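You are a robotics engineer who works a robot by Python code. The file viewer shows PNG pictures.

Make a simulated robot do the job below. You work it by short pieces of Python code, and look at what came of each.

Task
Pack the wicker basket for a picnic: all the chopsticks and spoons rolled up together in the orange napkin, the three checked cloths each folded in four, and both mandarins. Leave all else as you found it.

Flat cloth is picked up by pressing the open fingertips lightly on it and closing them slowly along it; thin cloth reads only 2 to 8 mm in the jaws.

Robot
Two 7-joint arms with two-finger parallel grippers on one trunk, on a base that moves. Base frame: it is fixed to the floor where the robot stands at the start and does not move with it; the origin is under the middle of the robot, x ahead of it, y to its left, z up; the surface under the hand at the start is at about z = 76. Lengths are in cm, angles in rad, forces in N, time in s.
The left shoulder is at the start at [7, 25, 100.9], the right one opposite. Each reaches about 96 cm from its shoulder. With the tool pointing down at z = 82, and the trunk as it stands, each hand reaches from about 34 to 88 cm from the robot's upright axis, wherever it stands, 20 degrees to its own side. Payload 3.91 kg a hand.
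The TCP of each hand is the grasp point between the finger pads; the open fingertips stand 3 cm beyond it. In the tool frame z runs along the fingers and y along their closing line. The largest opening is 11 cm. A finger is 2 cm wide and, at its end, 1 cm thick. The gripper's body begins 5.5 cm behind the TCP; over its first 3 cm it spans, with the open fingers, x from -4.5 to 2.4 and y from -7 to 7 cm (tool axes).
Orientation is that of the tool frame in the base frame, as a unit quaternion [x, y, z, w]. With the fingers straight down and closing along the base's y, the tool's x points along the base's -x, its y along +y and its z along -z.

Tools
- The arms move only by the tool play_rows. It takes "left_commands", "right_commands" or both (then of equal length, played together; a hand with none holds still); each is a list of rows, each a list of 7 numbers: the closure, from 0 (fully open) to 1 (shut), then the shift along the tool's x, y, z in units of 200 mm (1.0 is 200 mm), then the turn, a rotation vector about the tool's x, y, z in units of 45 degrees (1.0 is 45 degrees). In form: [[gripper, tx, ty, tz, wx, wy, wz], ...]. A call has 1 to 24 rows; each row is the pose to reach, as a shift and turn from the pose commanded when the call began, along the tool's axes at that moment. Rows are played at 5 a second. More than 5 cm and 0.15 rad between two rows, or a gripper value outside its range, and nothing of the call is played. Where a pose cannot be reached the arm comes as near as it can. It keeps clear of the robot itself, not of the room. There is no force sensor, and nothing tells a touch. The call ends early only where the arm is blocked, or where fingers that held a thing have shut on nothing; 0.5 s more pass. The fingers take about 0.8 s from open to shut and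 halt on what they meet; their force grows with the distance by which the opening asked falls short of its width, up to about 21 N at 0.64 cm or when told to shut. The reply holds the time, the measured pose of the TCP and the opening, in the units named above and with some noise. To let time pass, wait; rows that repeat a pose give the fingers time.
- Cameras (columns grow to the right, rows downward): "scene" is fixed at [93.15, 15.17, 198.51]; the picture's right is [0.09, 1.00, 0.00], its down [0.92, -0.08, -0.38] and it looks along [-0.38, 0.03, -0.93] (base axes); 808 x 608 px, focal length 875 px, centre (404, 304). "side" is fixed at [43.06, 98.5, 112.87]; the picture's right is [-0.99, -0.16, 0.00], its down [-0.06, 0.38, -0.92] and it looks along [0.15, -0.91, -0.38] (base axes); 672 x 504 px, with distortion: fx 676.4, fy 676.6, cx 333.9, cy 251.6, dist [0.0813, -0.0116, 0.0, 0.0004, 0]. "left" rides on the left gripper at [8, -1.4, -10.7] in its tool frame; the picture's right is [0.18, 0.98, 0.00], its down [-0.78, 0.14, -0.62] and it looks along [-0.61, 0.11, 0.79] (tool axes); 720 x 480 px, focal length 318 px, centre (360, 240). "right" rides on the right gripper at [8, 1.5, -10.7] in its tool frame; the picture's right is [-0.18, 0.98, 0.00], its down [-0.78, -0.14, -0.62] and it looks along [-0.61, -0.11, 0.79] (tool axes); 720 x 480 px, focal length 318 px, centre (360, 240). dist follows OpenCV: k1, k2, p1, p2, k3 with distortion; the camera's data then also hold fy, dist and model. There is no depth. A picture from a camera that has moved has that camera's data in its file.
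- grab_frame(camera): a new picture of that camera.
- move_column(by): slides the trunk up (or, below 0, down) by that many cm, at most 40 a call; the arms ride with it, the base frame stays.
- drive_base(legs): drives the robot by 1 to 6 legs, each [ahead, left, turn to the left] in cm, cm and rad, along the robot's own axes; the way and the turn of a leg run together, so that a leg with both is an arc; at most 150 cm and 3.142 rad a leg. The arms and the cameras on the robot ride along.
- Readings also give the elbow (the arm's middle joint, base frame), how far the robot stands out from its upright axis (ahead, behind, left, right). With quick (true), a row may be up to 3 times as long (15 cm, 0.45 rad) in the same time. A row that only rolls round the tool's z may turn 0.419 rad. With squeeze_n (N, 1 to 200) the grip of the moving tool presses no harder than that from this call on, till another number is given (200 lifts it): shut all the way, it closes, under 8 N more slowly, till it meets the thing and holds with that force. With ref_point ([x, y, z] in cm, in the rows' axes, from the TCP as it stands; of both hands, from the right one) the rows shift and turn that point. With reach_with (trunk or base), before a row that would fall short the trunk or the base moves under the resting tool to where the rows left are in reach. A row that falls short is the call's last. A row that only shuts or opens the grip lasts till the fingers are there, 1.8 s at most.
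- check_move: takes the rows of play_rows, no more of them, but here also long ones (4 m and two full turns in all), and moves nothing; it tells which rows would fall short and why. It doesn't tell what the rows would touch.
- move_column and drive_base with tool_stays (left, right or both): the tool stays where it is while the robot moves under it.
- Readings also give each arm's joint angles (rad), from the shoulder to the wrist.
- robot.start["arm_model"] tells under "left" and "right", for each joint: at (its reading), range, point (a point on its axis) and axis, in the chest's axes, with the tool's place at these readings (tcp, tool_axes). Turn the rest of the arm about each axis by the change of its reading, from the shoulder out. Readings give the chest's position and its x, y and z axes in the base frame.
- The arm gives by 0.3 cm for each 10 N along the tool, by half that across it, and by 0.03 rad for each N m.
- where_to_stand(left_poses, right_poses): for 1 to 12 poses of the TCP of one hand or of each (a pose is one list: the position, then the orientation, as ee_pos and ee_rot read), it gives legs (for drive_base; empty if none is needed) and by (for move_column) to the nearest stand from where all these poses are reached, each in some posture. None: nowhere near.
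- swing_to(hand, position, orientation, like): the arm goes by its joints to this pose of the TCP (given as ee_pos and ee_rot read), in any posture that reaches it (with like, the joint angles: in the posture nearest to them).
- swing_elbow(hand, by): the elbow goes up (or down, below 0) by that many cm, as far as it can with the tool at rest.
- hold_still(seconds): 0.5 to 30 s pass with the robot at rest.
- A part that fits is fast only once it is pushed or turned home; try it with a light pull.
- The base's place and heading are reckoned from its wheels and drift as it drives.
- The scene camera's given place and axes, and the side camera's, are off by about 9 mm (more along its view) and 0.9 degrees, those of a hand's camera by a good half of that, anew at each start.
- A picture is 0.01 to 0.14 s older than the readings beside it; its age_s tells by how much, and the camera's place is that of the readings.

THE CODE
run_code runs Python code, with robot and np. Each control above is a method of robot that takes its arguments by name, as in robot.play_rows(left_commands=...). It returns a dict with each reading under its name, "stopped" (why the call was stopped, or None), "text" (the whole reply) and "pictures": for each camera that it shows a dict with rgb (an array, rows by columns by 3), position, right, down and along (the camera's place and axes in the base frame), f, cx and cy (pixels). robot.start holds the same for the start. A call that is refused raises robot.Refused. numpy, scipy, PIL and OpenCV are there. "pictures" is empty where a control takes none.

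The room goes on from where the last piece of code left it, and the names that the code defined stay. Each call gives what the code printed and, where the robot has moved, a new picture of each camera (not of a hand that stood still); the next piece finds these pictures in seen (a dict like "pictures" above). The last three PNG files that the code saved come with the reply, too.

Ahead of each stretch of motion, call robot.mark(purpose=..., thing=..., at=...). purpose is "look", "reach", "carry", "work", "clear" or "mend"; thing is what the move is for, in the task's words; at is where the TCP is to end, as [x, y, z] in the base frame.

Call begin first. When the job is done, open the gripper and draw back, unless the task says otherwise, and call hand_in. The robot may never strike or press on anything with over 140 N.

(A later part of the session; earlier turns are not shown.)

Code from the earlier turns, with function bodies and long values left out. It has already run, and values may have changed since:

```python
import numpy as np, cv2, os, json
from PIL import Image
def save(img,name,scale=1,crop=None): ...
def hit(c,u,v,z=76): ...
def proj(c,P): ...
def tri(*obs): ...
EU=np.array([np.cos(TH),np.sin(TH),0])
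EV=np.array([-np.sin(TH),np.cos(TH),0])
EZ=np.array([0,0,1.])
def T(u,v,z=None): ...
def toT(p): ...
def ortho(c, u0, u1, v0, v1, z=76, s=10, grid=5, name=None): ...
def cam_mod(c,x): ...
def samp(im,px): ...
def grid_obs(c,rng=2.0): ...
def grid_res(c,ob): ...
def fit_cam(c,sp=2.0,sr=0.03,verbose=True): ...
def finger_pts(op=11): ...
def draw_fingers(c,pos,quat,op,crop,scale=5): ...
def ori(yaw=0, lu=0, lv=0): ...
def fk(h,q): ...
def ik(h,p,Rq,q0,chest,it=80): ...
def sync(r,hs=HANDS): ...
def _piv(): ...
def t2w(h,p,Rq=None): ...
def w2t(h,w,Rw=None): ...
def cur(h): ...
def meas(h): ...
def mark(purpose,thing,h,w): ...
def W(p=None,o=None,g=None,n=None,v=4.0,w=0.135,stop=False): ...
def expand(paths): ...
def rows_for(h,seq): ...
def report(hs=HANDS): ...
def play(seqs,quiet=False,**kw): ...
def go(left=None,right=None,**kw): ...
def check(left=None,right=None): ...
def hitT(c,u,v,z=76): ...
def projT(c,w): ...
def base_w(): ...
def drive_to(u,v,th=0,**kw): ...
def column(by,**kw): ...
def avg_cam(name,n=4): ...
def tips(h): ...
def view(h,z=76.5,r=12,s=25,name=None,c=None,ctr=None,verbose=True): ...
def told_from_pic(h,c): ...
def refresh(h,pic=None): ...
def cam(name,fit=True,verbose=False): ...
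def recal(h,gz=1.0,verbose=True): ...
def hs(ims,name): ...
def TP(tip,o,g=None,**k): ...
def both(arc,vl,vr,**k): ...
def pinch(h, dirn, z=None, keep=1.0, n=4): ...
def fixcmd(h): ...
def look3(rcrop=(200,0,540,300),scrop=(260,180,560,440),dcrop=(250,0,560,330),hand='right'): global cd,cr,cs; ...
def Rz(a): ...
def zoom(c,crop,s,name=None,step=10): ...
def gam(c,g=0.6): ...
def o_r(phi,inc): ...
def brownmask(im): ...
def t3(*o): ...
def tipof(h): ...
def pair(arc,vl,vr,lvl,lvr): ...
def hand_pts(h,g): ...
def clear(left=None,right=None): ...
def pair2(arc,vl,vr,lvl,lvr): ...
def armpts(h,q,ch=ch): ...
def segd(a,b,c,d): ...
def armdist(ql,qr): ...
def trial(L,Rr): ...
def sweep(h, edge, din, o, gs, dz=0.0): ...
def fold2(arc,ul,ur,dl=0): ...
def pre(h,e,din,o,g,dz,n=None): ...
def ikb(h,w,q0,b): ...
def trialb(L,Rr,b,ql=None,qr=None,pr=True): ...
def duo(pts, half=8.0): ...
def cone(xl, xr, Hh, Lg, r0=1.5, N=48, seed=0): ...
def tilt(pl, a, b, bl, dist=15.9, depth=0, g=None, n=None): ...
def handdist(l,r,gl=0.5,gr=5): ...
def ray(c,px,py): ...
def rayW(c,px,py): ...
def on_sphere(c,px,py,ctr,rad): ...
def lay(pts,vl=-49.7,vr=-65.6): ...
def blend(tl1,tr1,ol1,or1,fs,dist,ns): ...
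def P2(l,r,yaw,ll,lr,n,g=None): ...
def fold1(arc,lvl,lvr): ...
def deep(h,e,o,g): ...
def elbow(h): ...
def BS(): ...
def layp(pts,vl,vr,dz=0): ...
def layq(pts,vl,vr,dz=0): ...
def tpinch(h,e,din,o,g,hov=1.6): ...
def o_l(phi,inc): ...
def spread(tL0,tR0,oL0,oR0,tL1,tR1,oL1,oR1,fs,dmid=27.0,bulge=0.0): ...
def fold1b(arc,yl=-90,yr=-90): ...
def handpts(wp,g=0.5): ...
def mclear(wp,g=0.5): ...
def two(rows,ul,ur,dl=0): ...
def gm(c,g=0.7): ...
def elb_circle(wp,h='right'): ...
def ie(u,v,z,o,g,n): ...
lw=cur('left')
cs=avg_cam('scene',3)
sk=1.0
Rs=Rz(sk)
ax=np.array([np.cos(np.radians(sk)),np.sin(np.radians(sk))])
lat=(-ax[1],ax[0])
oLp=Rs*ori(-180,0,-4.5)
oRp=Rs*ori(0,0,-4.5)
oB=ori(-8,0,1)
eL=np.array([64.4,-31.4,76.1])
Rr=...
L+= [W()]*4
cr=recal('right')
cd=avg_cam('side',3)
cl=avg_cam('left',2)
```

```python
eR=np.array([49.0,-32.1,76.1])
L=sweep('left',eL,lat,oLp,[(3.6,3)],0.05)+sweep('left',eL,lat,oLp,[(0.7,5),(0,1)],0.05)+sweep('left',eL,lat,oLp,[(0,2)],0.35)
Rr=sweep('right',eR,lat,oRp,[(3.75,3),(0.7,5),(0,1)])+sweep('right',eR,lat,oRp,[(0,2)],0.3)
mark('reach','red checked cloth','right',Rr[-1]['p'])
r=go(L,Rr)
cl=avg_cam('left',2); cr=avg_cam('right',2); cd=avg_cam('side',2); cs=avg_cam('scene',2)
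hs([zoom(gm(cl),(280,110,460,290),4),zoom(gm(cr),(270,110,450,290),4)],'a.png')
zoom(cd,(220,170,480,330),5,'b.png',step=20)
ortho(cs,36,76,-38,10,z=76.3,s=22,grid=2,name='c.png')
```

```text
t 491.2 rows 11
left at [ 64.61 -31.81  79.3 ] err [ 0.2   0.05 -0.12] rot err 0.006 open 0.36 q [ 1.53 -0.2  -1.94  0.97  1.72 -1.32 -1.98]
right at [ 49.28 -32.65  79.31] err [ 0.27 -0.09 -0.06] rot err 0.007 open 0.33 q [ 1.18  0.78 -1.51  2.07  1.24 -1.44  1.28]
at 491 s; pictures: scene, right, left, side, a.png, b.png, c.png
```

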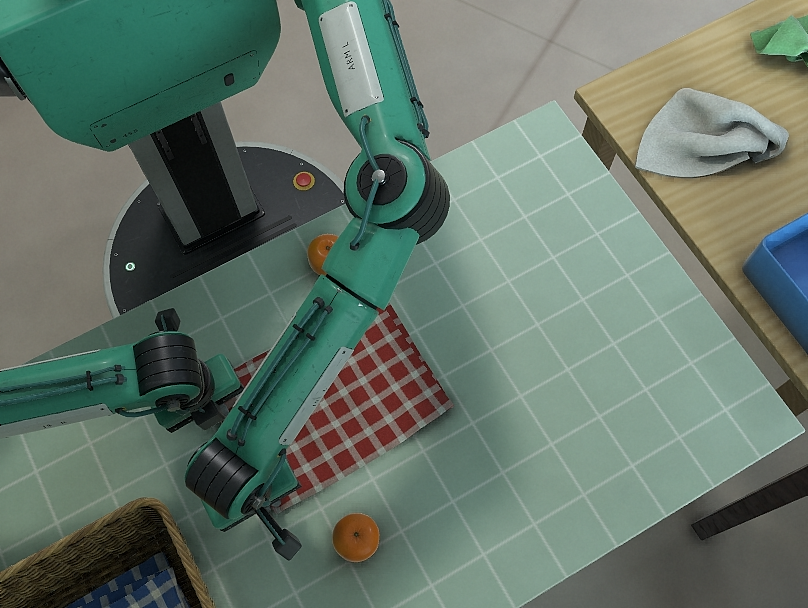

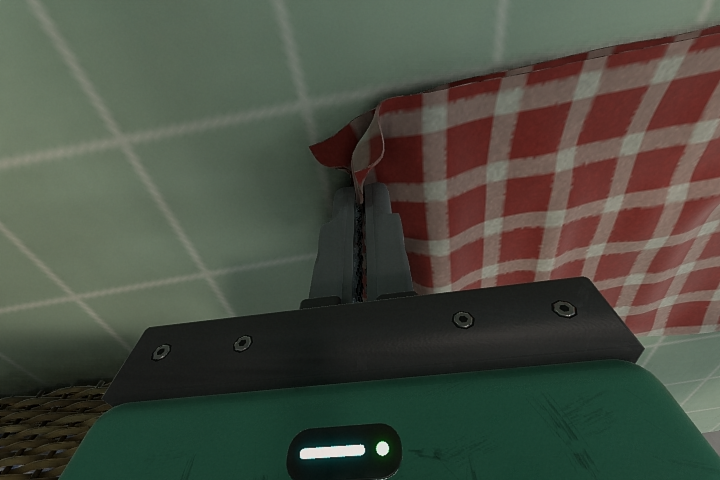

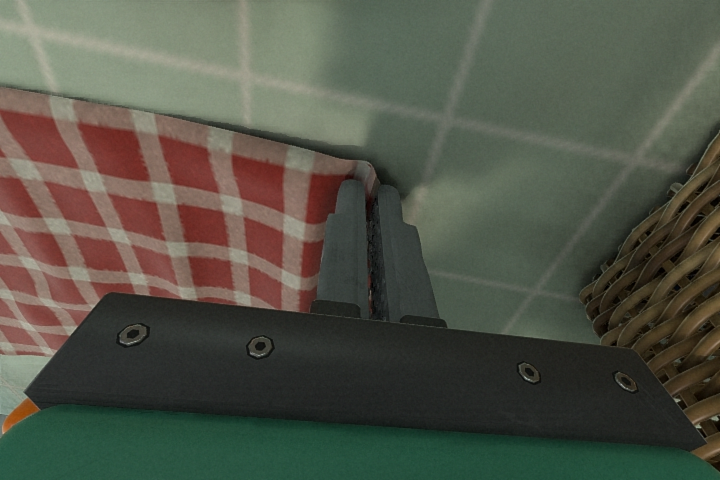

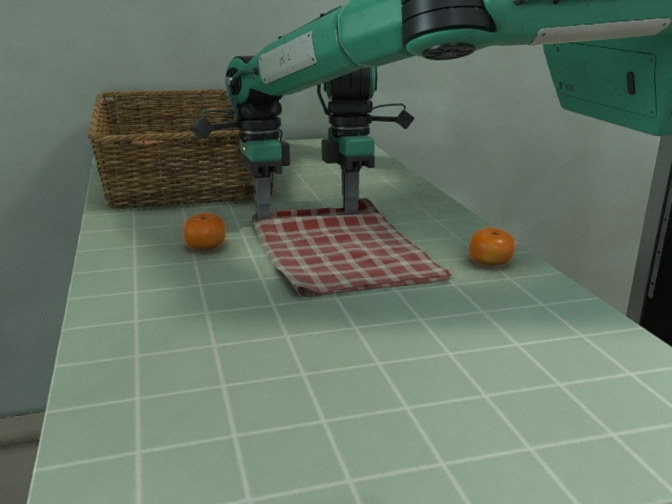

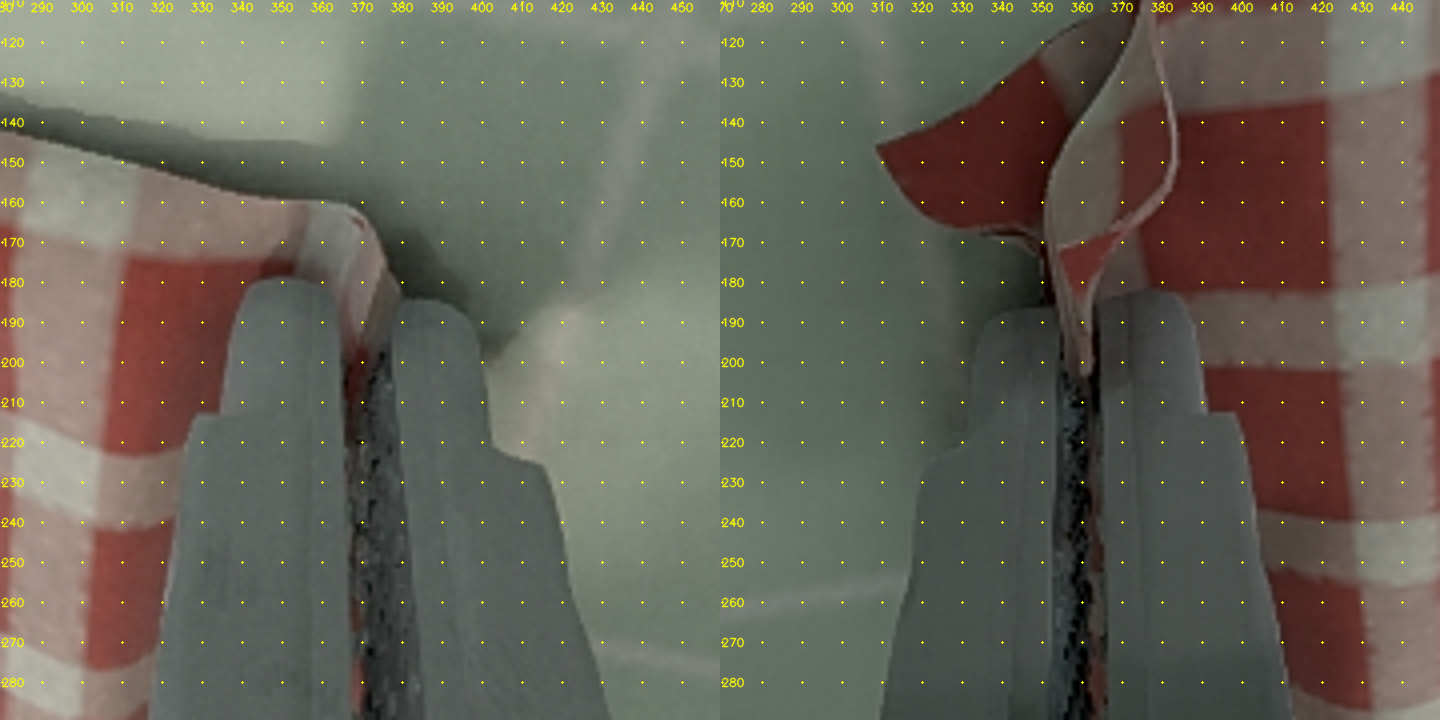

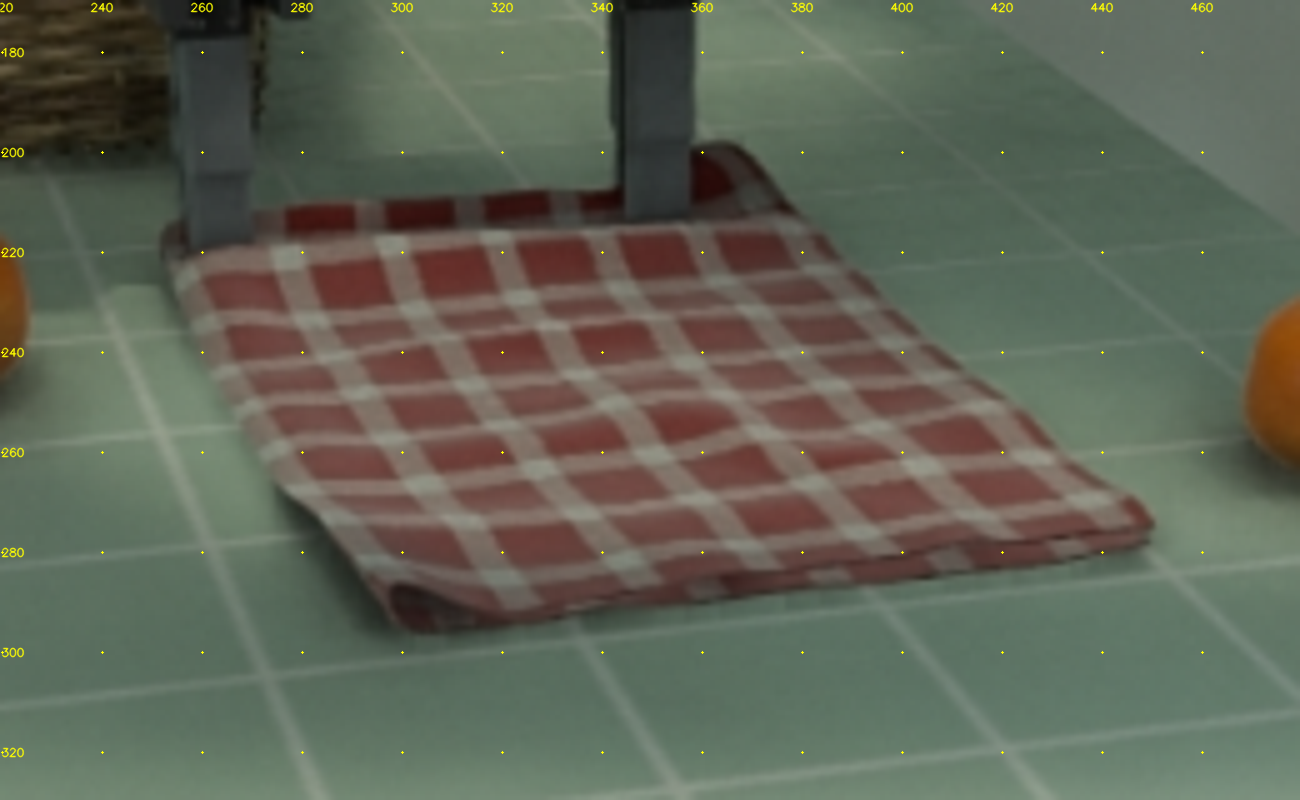

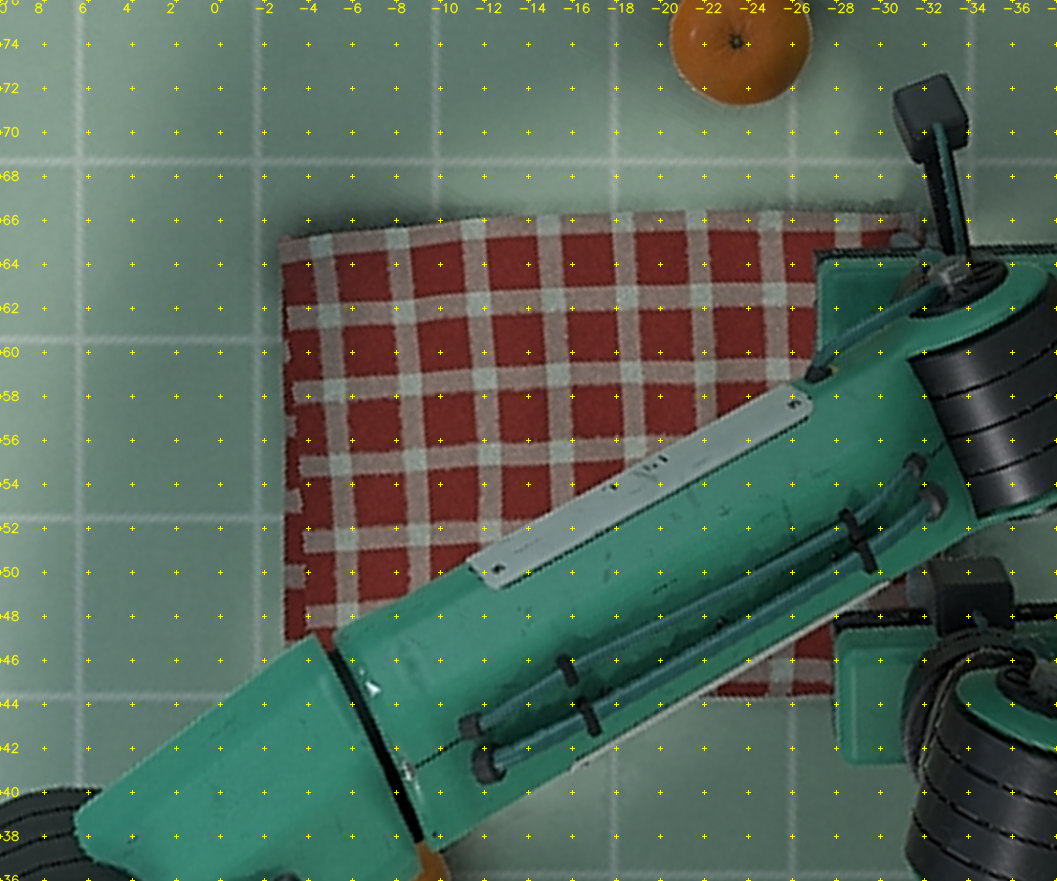

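```python
arc=[(-31.7,78,-3,-3,0,2),(-29.5,81,1,2,.1,1),(-25.8,85,8,10,.4,2),(-21.2,88.6,16,19,.7,2),(-15.9,87.7,23,27,1,2),(-10.9,83.8,27,31,1,2),(-7.8,80.4,28,32,1,2),(-6.4,78.4,28,32,1,2)]
L,Rr=fold2(arc,64.0,48.75,0.6)
trialb(L,Rr,BS()); clear(L,Rr); check(L,Rr)
mark('work','red checked cloth','left',L[-1]['p'])
r=go(L[:3],Rr[:3])
cl=avg_cam('left',2); cr=avg_cam('right',2); cd=avg_cam('side',2)
hs([zoom(gm(cl),(280,110,460,290),4),zoom(gm(cr),(270,110,450,290),4)],'a.png')
```

```text
[ 64. -31.  81.] eL 0.0 eR 0.0 d 14.0 q2,q4 L [-0.12  1.04] R [0.75 2.08] elb [ 48.   1. 105.] [ 39. -68. 104.]
   [ 64. -29.  84.] eL 0.0 eR 0.0 d 14.5 q2,q4 L [-0.01  1.18] R [0.65 2.08] elb [ 48.   5. 107.] [ 43. -65. 108.]
   [ 64. -25.  88.] eL 0.0 eR 0.0 d 15.5 q2,q4 L [0.16 1.34] R [0.47 2.03] elb [ 48.  12. 108.] [ 46. -59. 115.]
   [ 64. -20.  91.] eL 0.0 eR 0.0 d 16.1 q2,q4 L [0.33 1.46] R [0.25 1.92] elb [ 47.  19. 107.] [ 48. -50. 121.]
   [ 64. -14.  90.] eL 0.0 eR 0.0 d 16.0 q2,q4 L [0.48 1.53] R [0.03 1.76] elb [ 44.  24. 104.] [ 49. -42. 121.]
   [64. -9. 86.] eL 0.0 eR 0.0 d 14.8 q2,q4 L [0.59 1.54] R [-0.13  1.57] elb [ 40.  28. 100.] [ 49. -35. 117.]
   [64. -6. 83.] eL 0.0 eR 0.0 d 13.8 q2,q4 L [0.63 1.53] R [-0.21  1.44] elb [38. 30. 98.] [ 48. -32. 112.]
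   [64. -4. 81.] eL 0.0 eR 0.0 d 13.4 q2,q4 L [0.64 1.51] R [-0.24  1.37] elb [37. 30. 97.] [ 48. -31. 110.]
left tips over table 1.2 body 5.8 mandarin 7.6 basket 4.9
right tips over table 1.1 body 6.5 mandarin 9.1 basket 8.7
15 rows: every row is in reach
t 492.8 rows 5
left at [ 64.29 -24.76  87.81] err [ 0.18 -0.08 -0.14] rot err 0.007 open 0.36 q [ 1.64  0.14 -1.82  1.34  1.79 -1.21 -2.  ]
right at [ 48.85 -25.52  87.87] err [ 0.18 -0.14 -0.1 ] rot err 0.003 open 0.3 q [ 1.34  0.5  -1.49  2.05  1.34 -1.77  1.54]
at 493 s; pictures: scene, right, left, side, a.png
```

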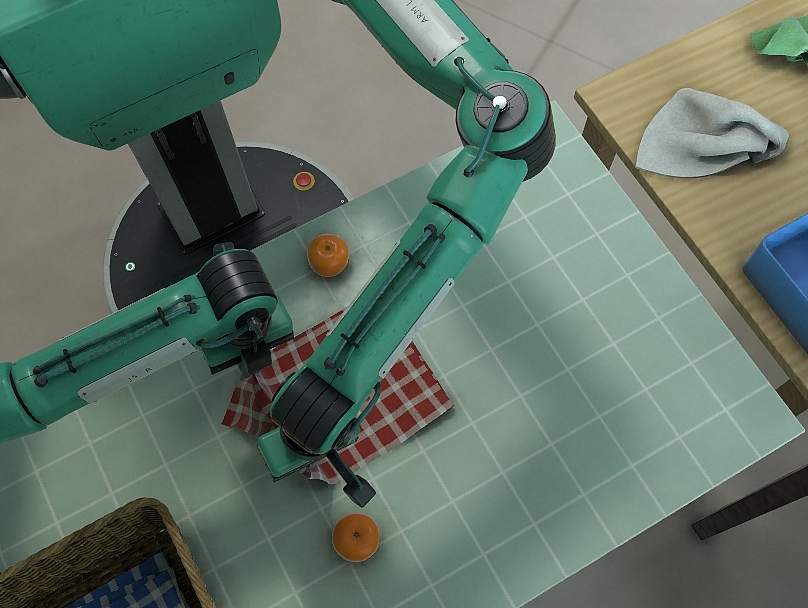

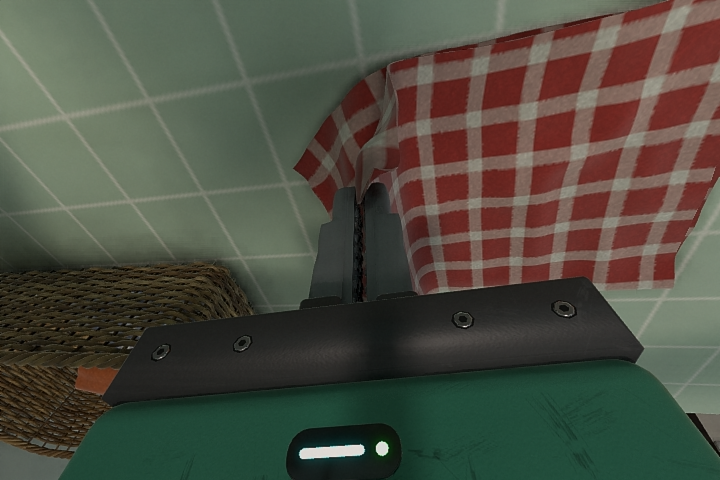

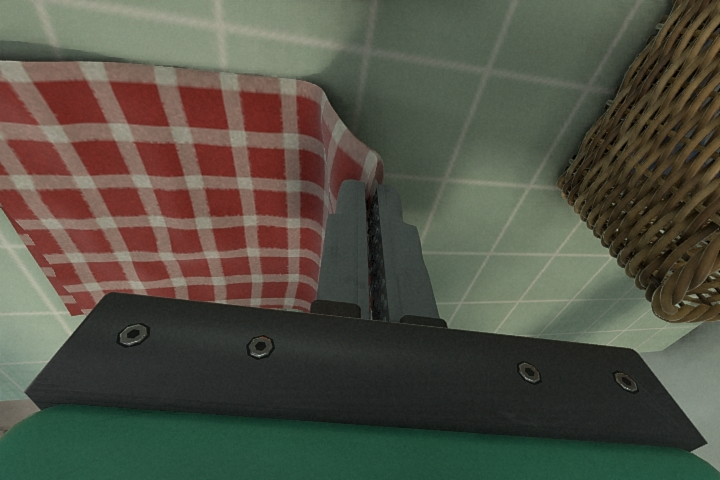

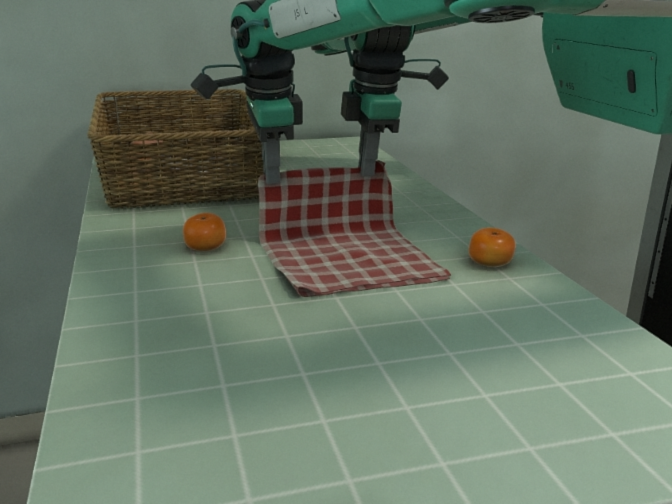

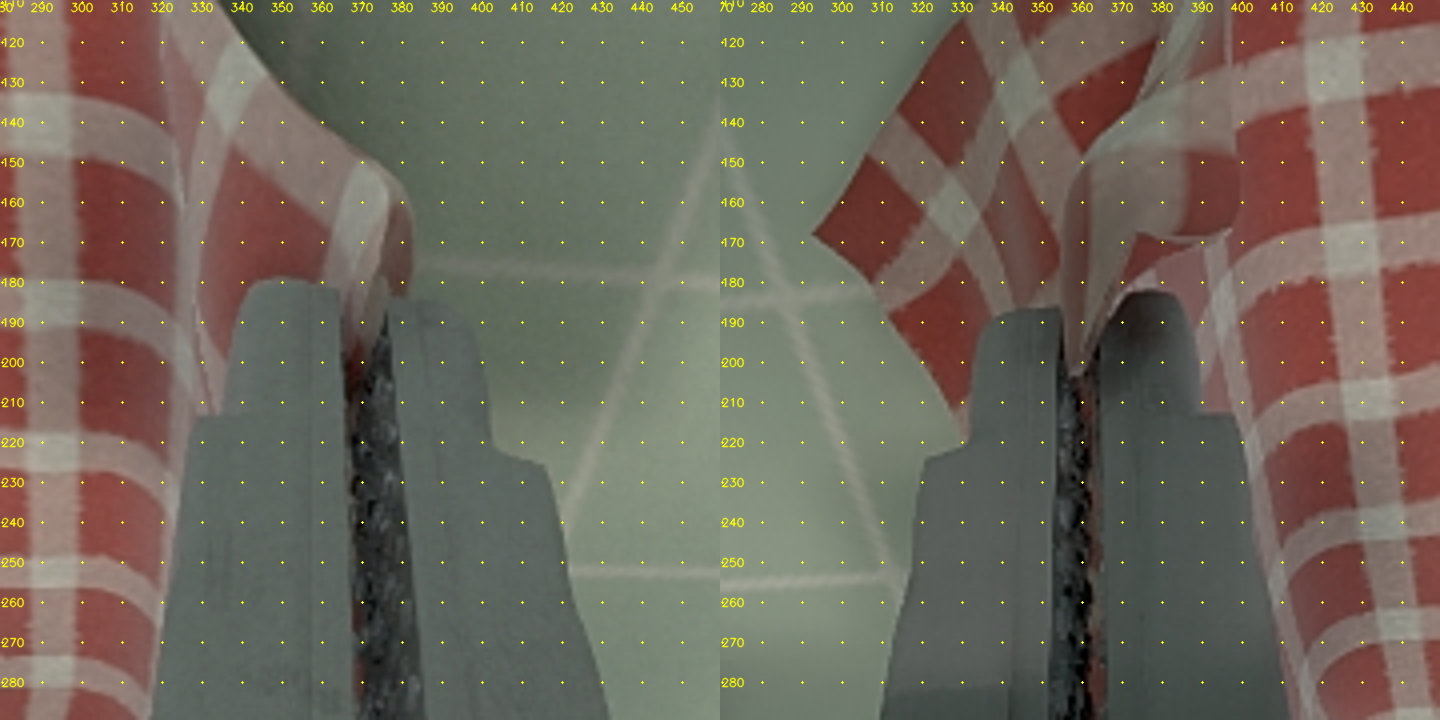

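```python
L,Rr=fold2([(-29.7,81,1,2,.1,2),(-31.9,78,-3,-3,0,2),(-32.4,76.9,-4.5,-4.5,0,1)],64.4,49.0,0.7)
eR2=np.array([49.6,-31.5,76.1])
Rr+=sweep('right',np.array([49.0,-32.15,76.9]),lat,oRp,[(4.0,3)])+sweep('right',eR2,lat,oRp,[(4.6,2)],2.3)
L+=[W(),W()]
mark('mend','red checked cloth','right',Rr[-1]['p'])
r=go(L,Rr)
cr=recal('right'); cd=avg_cam('side',3); cr=avg_cam('right',3)
view('right',z=76.3,r=8,s=50,c=gm(cr),name='a.png')
zoom(gm(cd),(240,170,400,250),8,'b.png',step=10); zoom(gm(cr),(270,60,470,310),4,'c.png')
```

```text
t 495.5 rows 10
left at [ 64.56 -31.98  79.78] err [ 0.16 -0.05 -0.11] rot err 0.001 open 0.36 q [ 1.55 -0.2  -1.95  0.98  1.73 -1.31 -1.99]
right at [ 49.84 -34.14  81.14] err [ 0.2  -0.11 -0.07] rot err 0.006 open 4.62 q [ 1.2   0.82 -1.49  2.08  1.28 -1.45  1.25]
n 54 med 0.07 dpos(T) [-0.01  0.05 -0.01] drot deg [-0.23 -0.1  -0.15]
right tcp by grid [ 49.88 -34.11  81.13] minus believed [ 0.   -0.02  0.01]
at 495 s; pictures: scene, right, left, side, a.png, b.png, c.png
```

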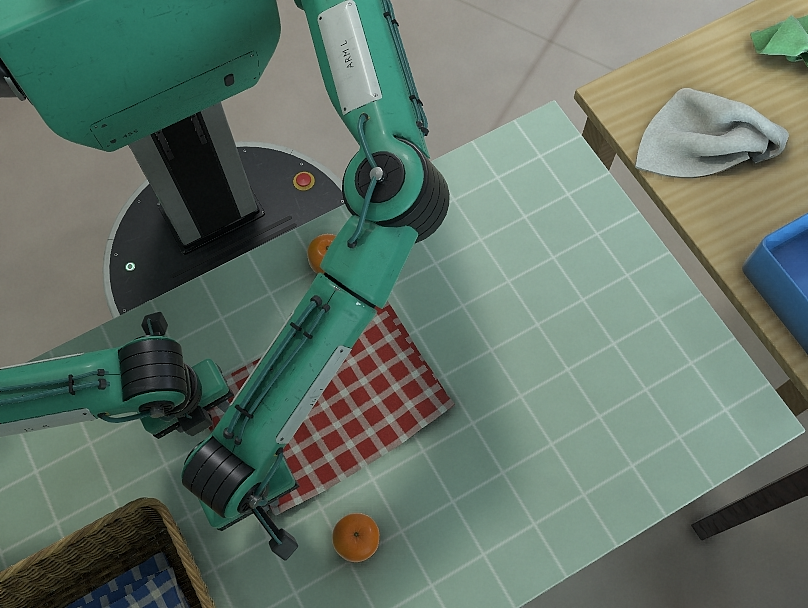

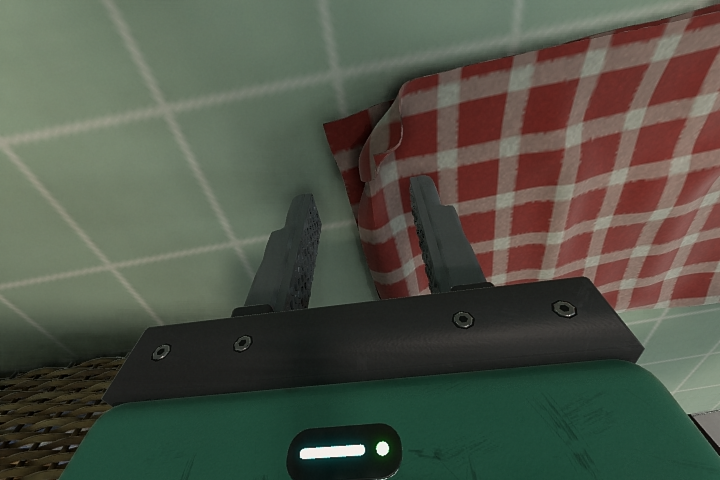

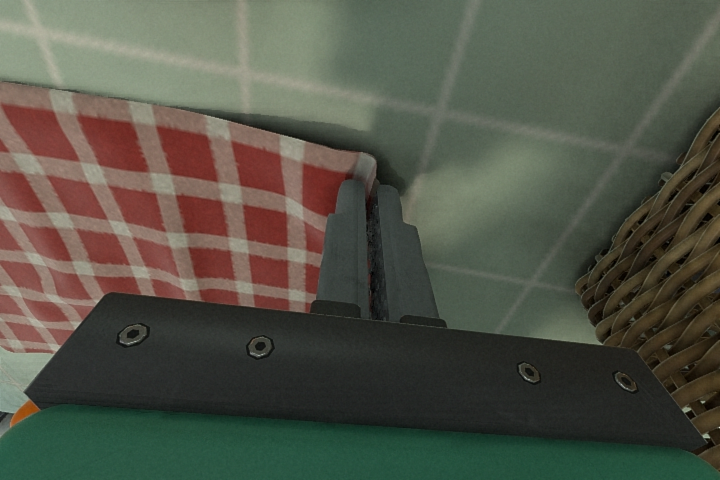

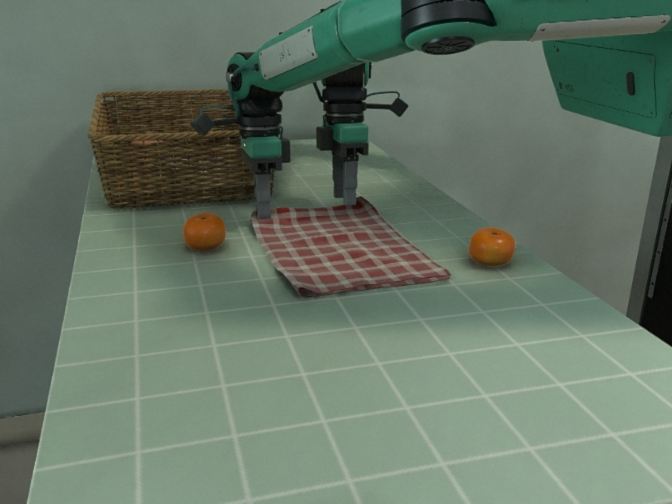

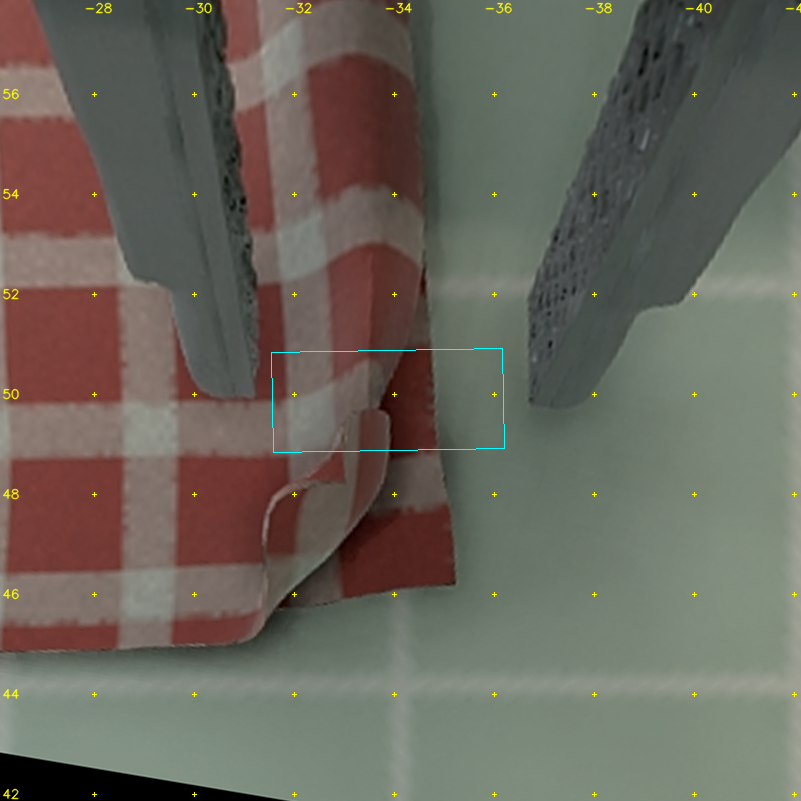

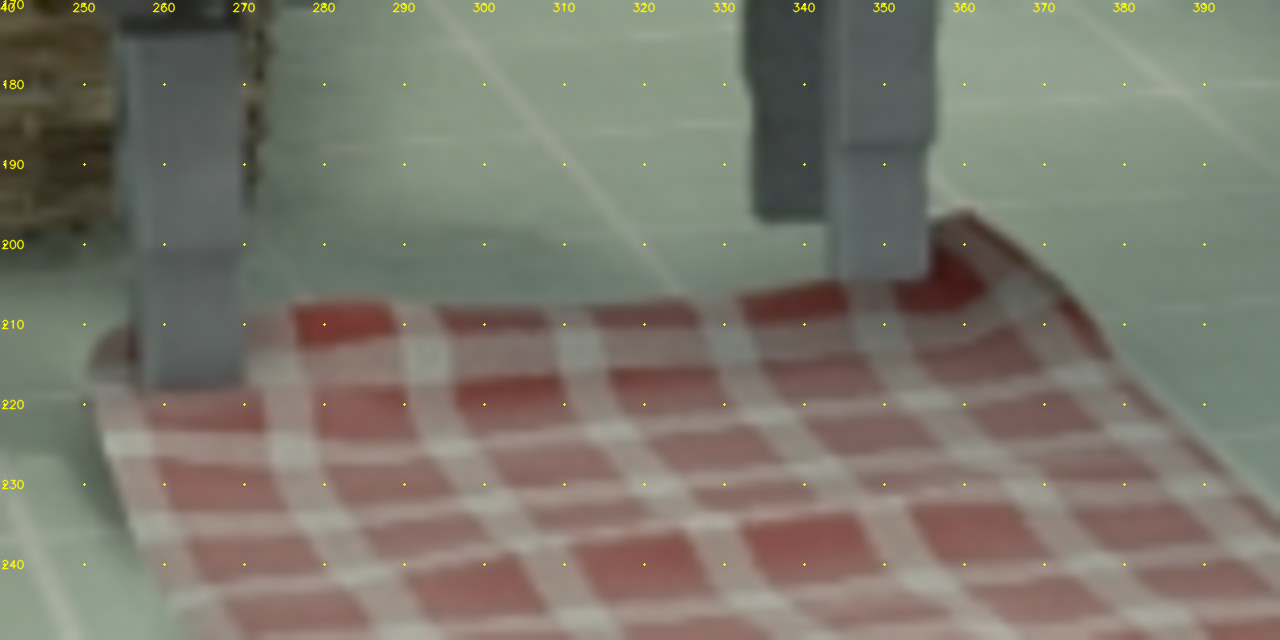

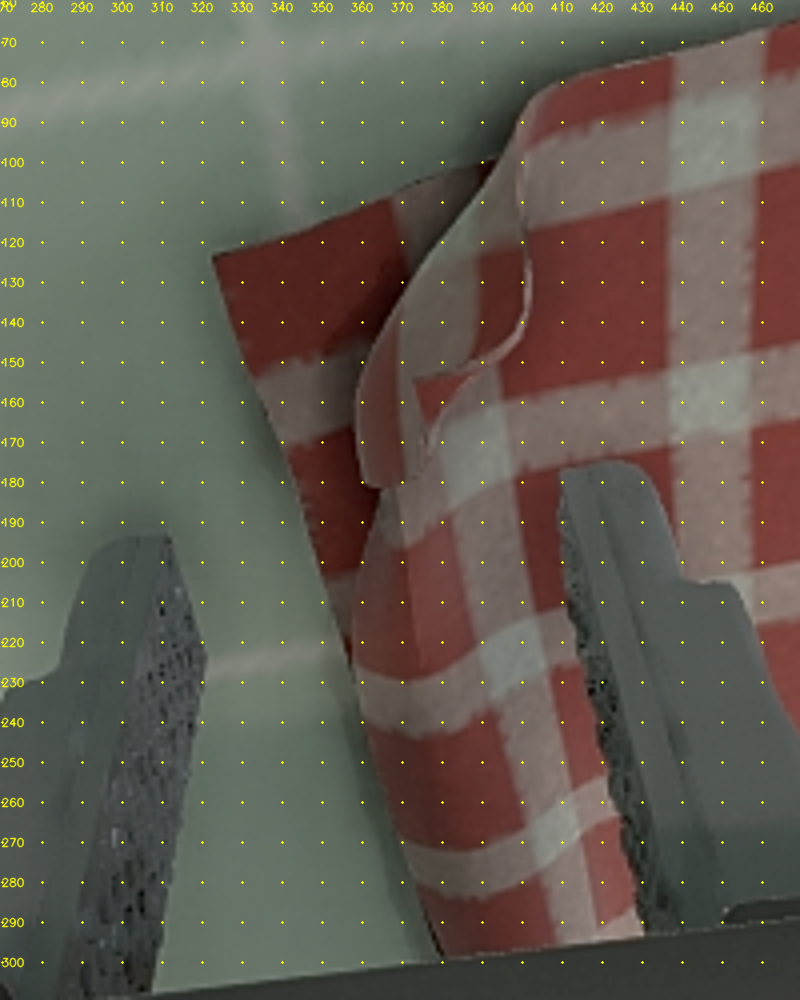

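```python
import inspect
report()
```

```text
left at [ 64.56 -31.98  79.78] err [ 0.16 -0.05 -0.11] rot err 0.001 open 0.36 q [ 1.55 -0.2  -1.95  0.98  1.73 -1.31 -1.99]
right at [ 49.88 -34.11  81.13] err [ 0.23 -0.06 -0.09] rot err 0.005 open 4.62 q [ 1.2   0.82 -1.49  2.08  1.28 -1.45  1.25]
at 495 s; pictures: none, as the robot has not moved
```

```python
cr=cam('right',verbose=True); cs=cam('scene'); cd=cam('side')
im=view('right',z=76.3,r=10,s=35,c=cr,ctr=np.array([50,-32,76]))
save(gm(cr)['rgb'] if isinstance(gm(cr),dict) else gm(cr),'a.png',1.6)
Image.fromarray(im).save('b.png')
ortho(cs,28,93,-90,20,z=76.3,s=11,name='c.png')
print(tipof('right'),tipof('left'),lat)
```

```text
n 53 med 0.08 dpos(T) [-0.01  0.07 -0.01] drot deg [-0.22 -0.08 -0.15]
right tcp by grid [ 49.88 -34.11  81.13] minus believed [0. 0. 0.]
[ 49.64 -33.81  78.23] [ 64.4 -31.7  76.9] (np.float64(-0.01745240643728351), np.float64(0.9998476951563913))
at 495 s; pictures: a.png, b.png, c.png
```

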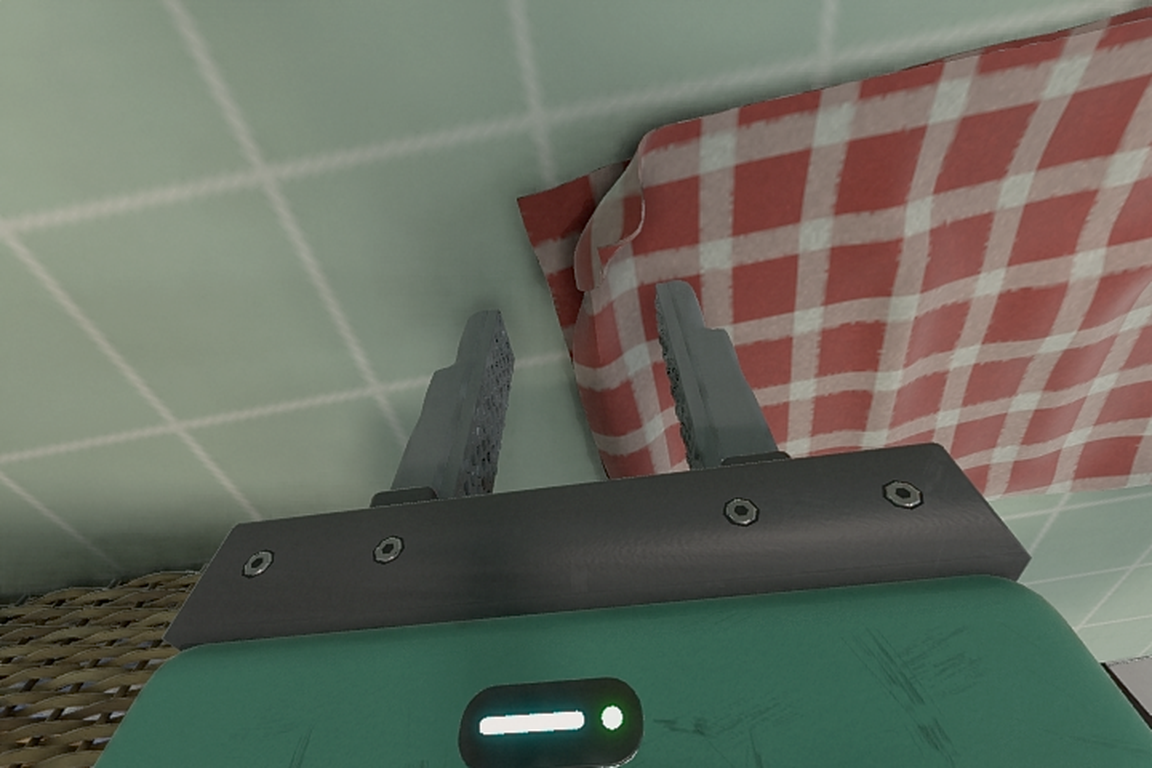

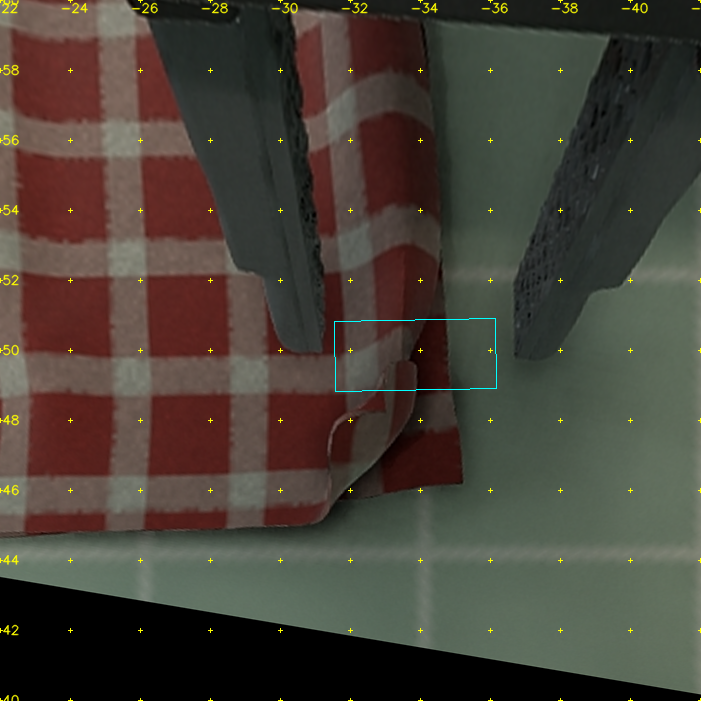

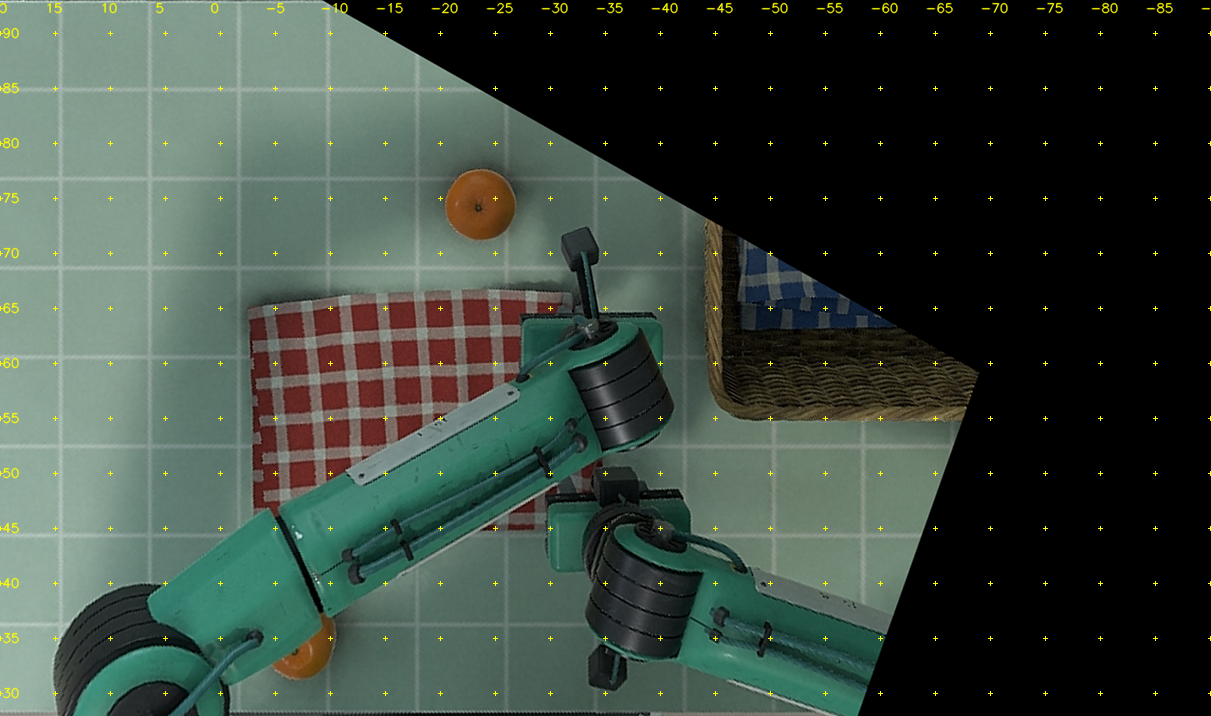

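```python
g=gm(cr); g=g if isinstance(g,dict) else {**cr,'rgb':g}
zoom(g,(300,60,460,300),4,'a.png',step=20)
p=proj(cd,np.array([48*EU-33*EV+77*EZ]))[0]; print(p)
x,y=int(p[0]),int(p[1])
g2=gm(cd); g2=g2 if isinstance(g2,dict) else {**cd,'rgb':g2}
zoom(g2,(x-110,y-50,x+50,y+40),7,'b.png',step=20)
print(toT(cr['position']))
```

```text
[356.08 207.1 ]
[ 41.44 -33.85  92.15]
at 495 s; pictures: a.png, b.png
```

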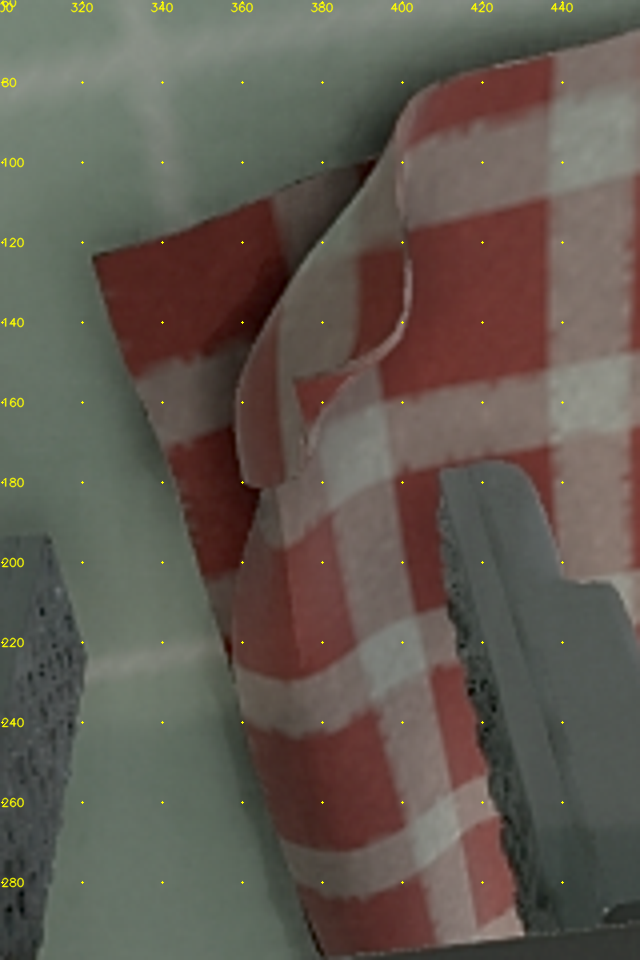

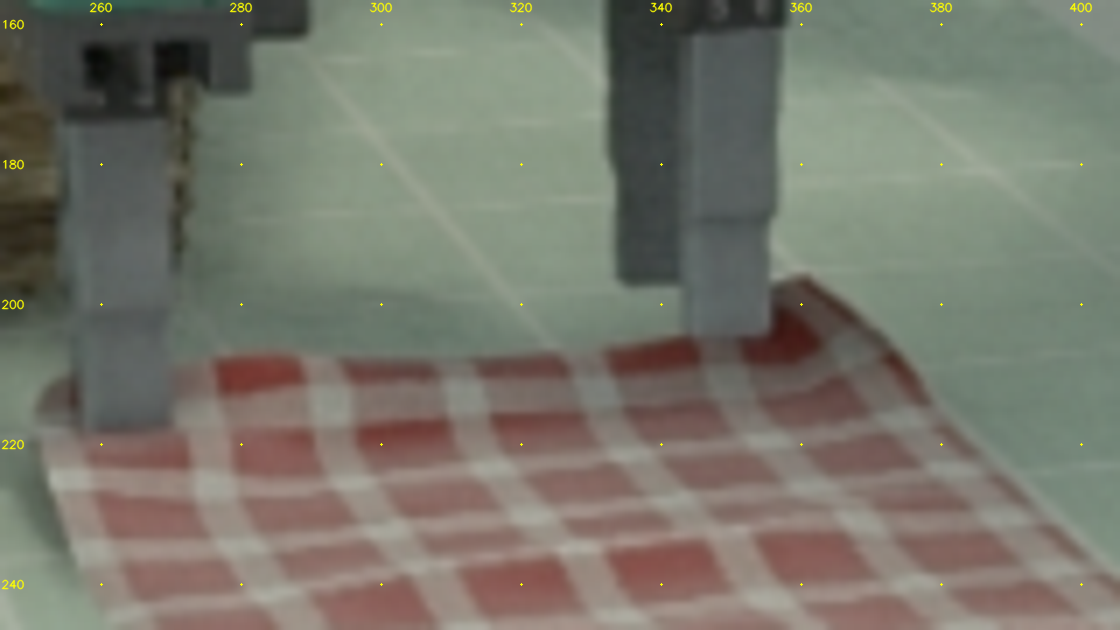

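```python
e=np.array([49.8,-31.0,76.03])
Rr=sweep('right',e,lat,oRp,[(4.6,2)],1.2)+sweep('right',e,lat,oRp,[(4.6,3),(0.7,7),(0,1)])+sweep('right',e,lat,oRp,[(0,2)],0.35)+sweep('right',e,lat,oRp,[(0,2)],0.9)
mark('mend','red checked cloth','right',Rr[-1]['p'])
r=go(None,Rr); report()
cr=cam('right',verbose=True); cd=cam('side')
g=gm(cr); g=g if isinstance(g,dict) else {**cr,'rgb':g}
zoom(g,(260,60,480,320),4,'a.png',step=20)
g2=gm(cd); g2=g2 if isinstance(g2,dict) else {**cd,'rgb':g2}
zoom(g2,(x-110,y-50,x+50,y+40),7,'b.png',step=20)
```

```text
t 499.1 rows 17
right at [ 50.02 -31.63  79.79] err [ 0.21 -0.17 -0.12] rot err 0.005 open 0.59 q [ 1.18  0.75 -1.49  2.05  1.24 -1.46  1.29]
left at [ 64.55 -31.97  79.8 ] err [ 0.15 -0.03 -0.09] rot err 0.001 open 0.36 q [ 1.55 -0.2  -1.95  0.98  1.73 -1.31 -1.99]
right at [ 50.02 -31.63  79.79] err [ 0.21 -0.17 -0.12] rot err 0.005 open 0.59 q [ 1.18  0.75 -1.49  2.05  1.24 -1.46  1.29]
n 36 med 0.08 dpos(T) [ 0.01  0.14 -0.01] drot deg [-0.15 -0.   -0.16]
right tcp by grid [ 50.04 -31.51  79.8 ] minus believed [ 0.01  0.09 -0.01]
at 499 s; pictures: scene, right, side, a.png, b.png
```

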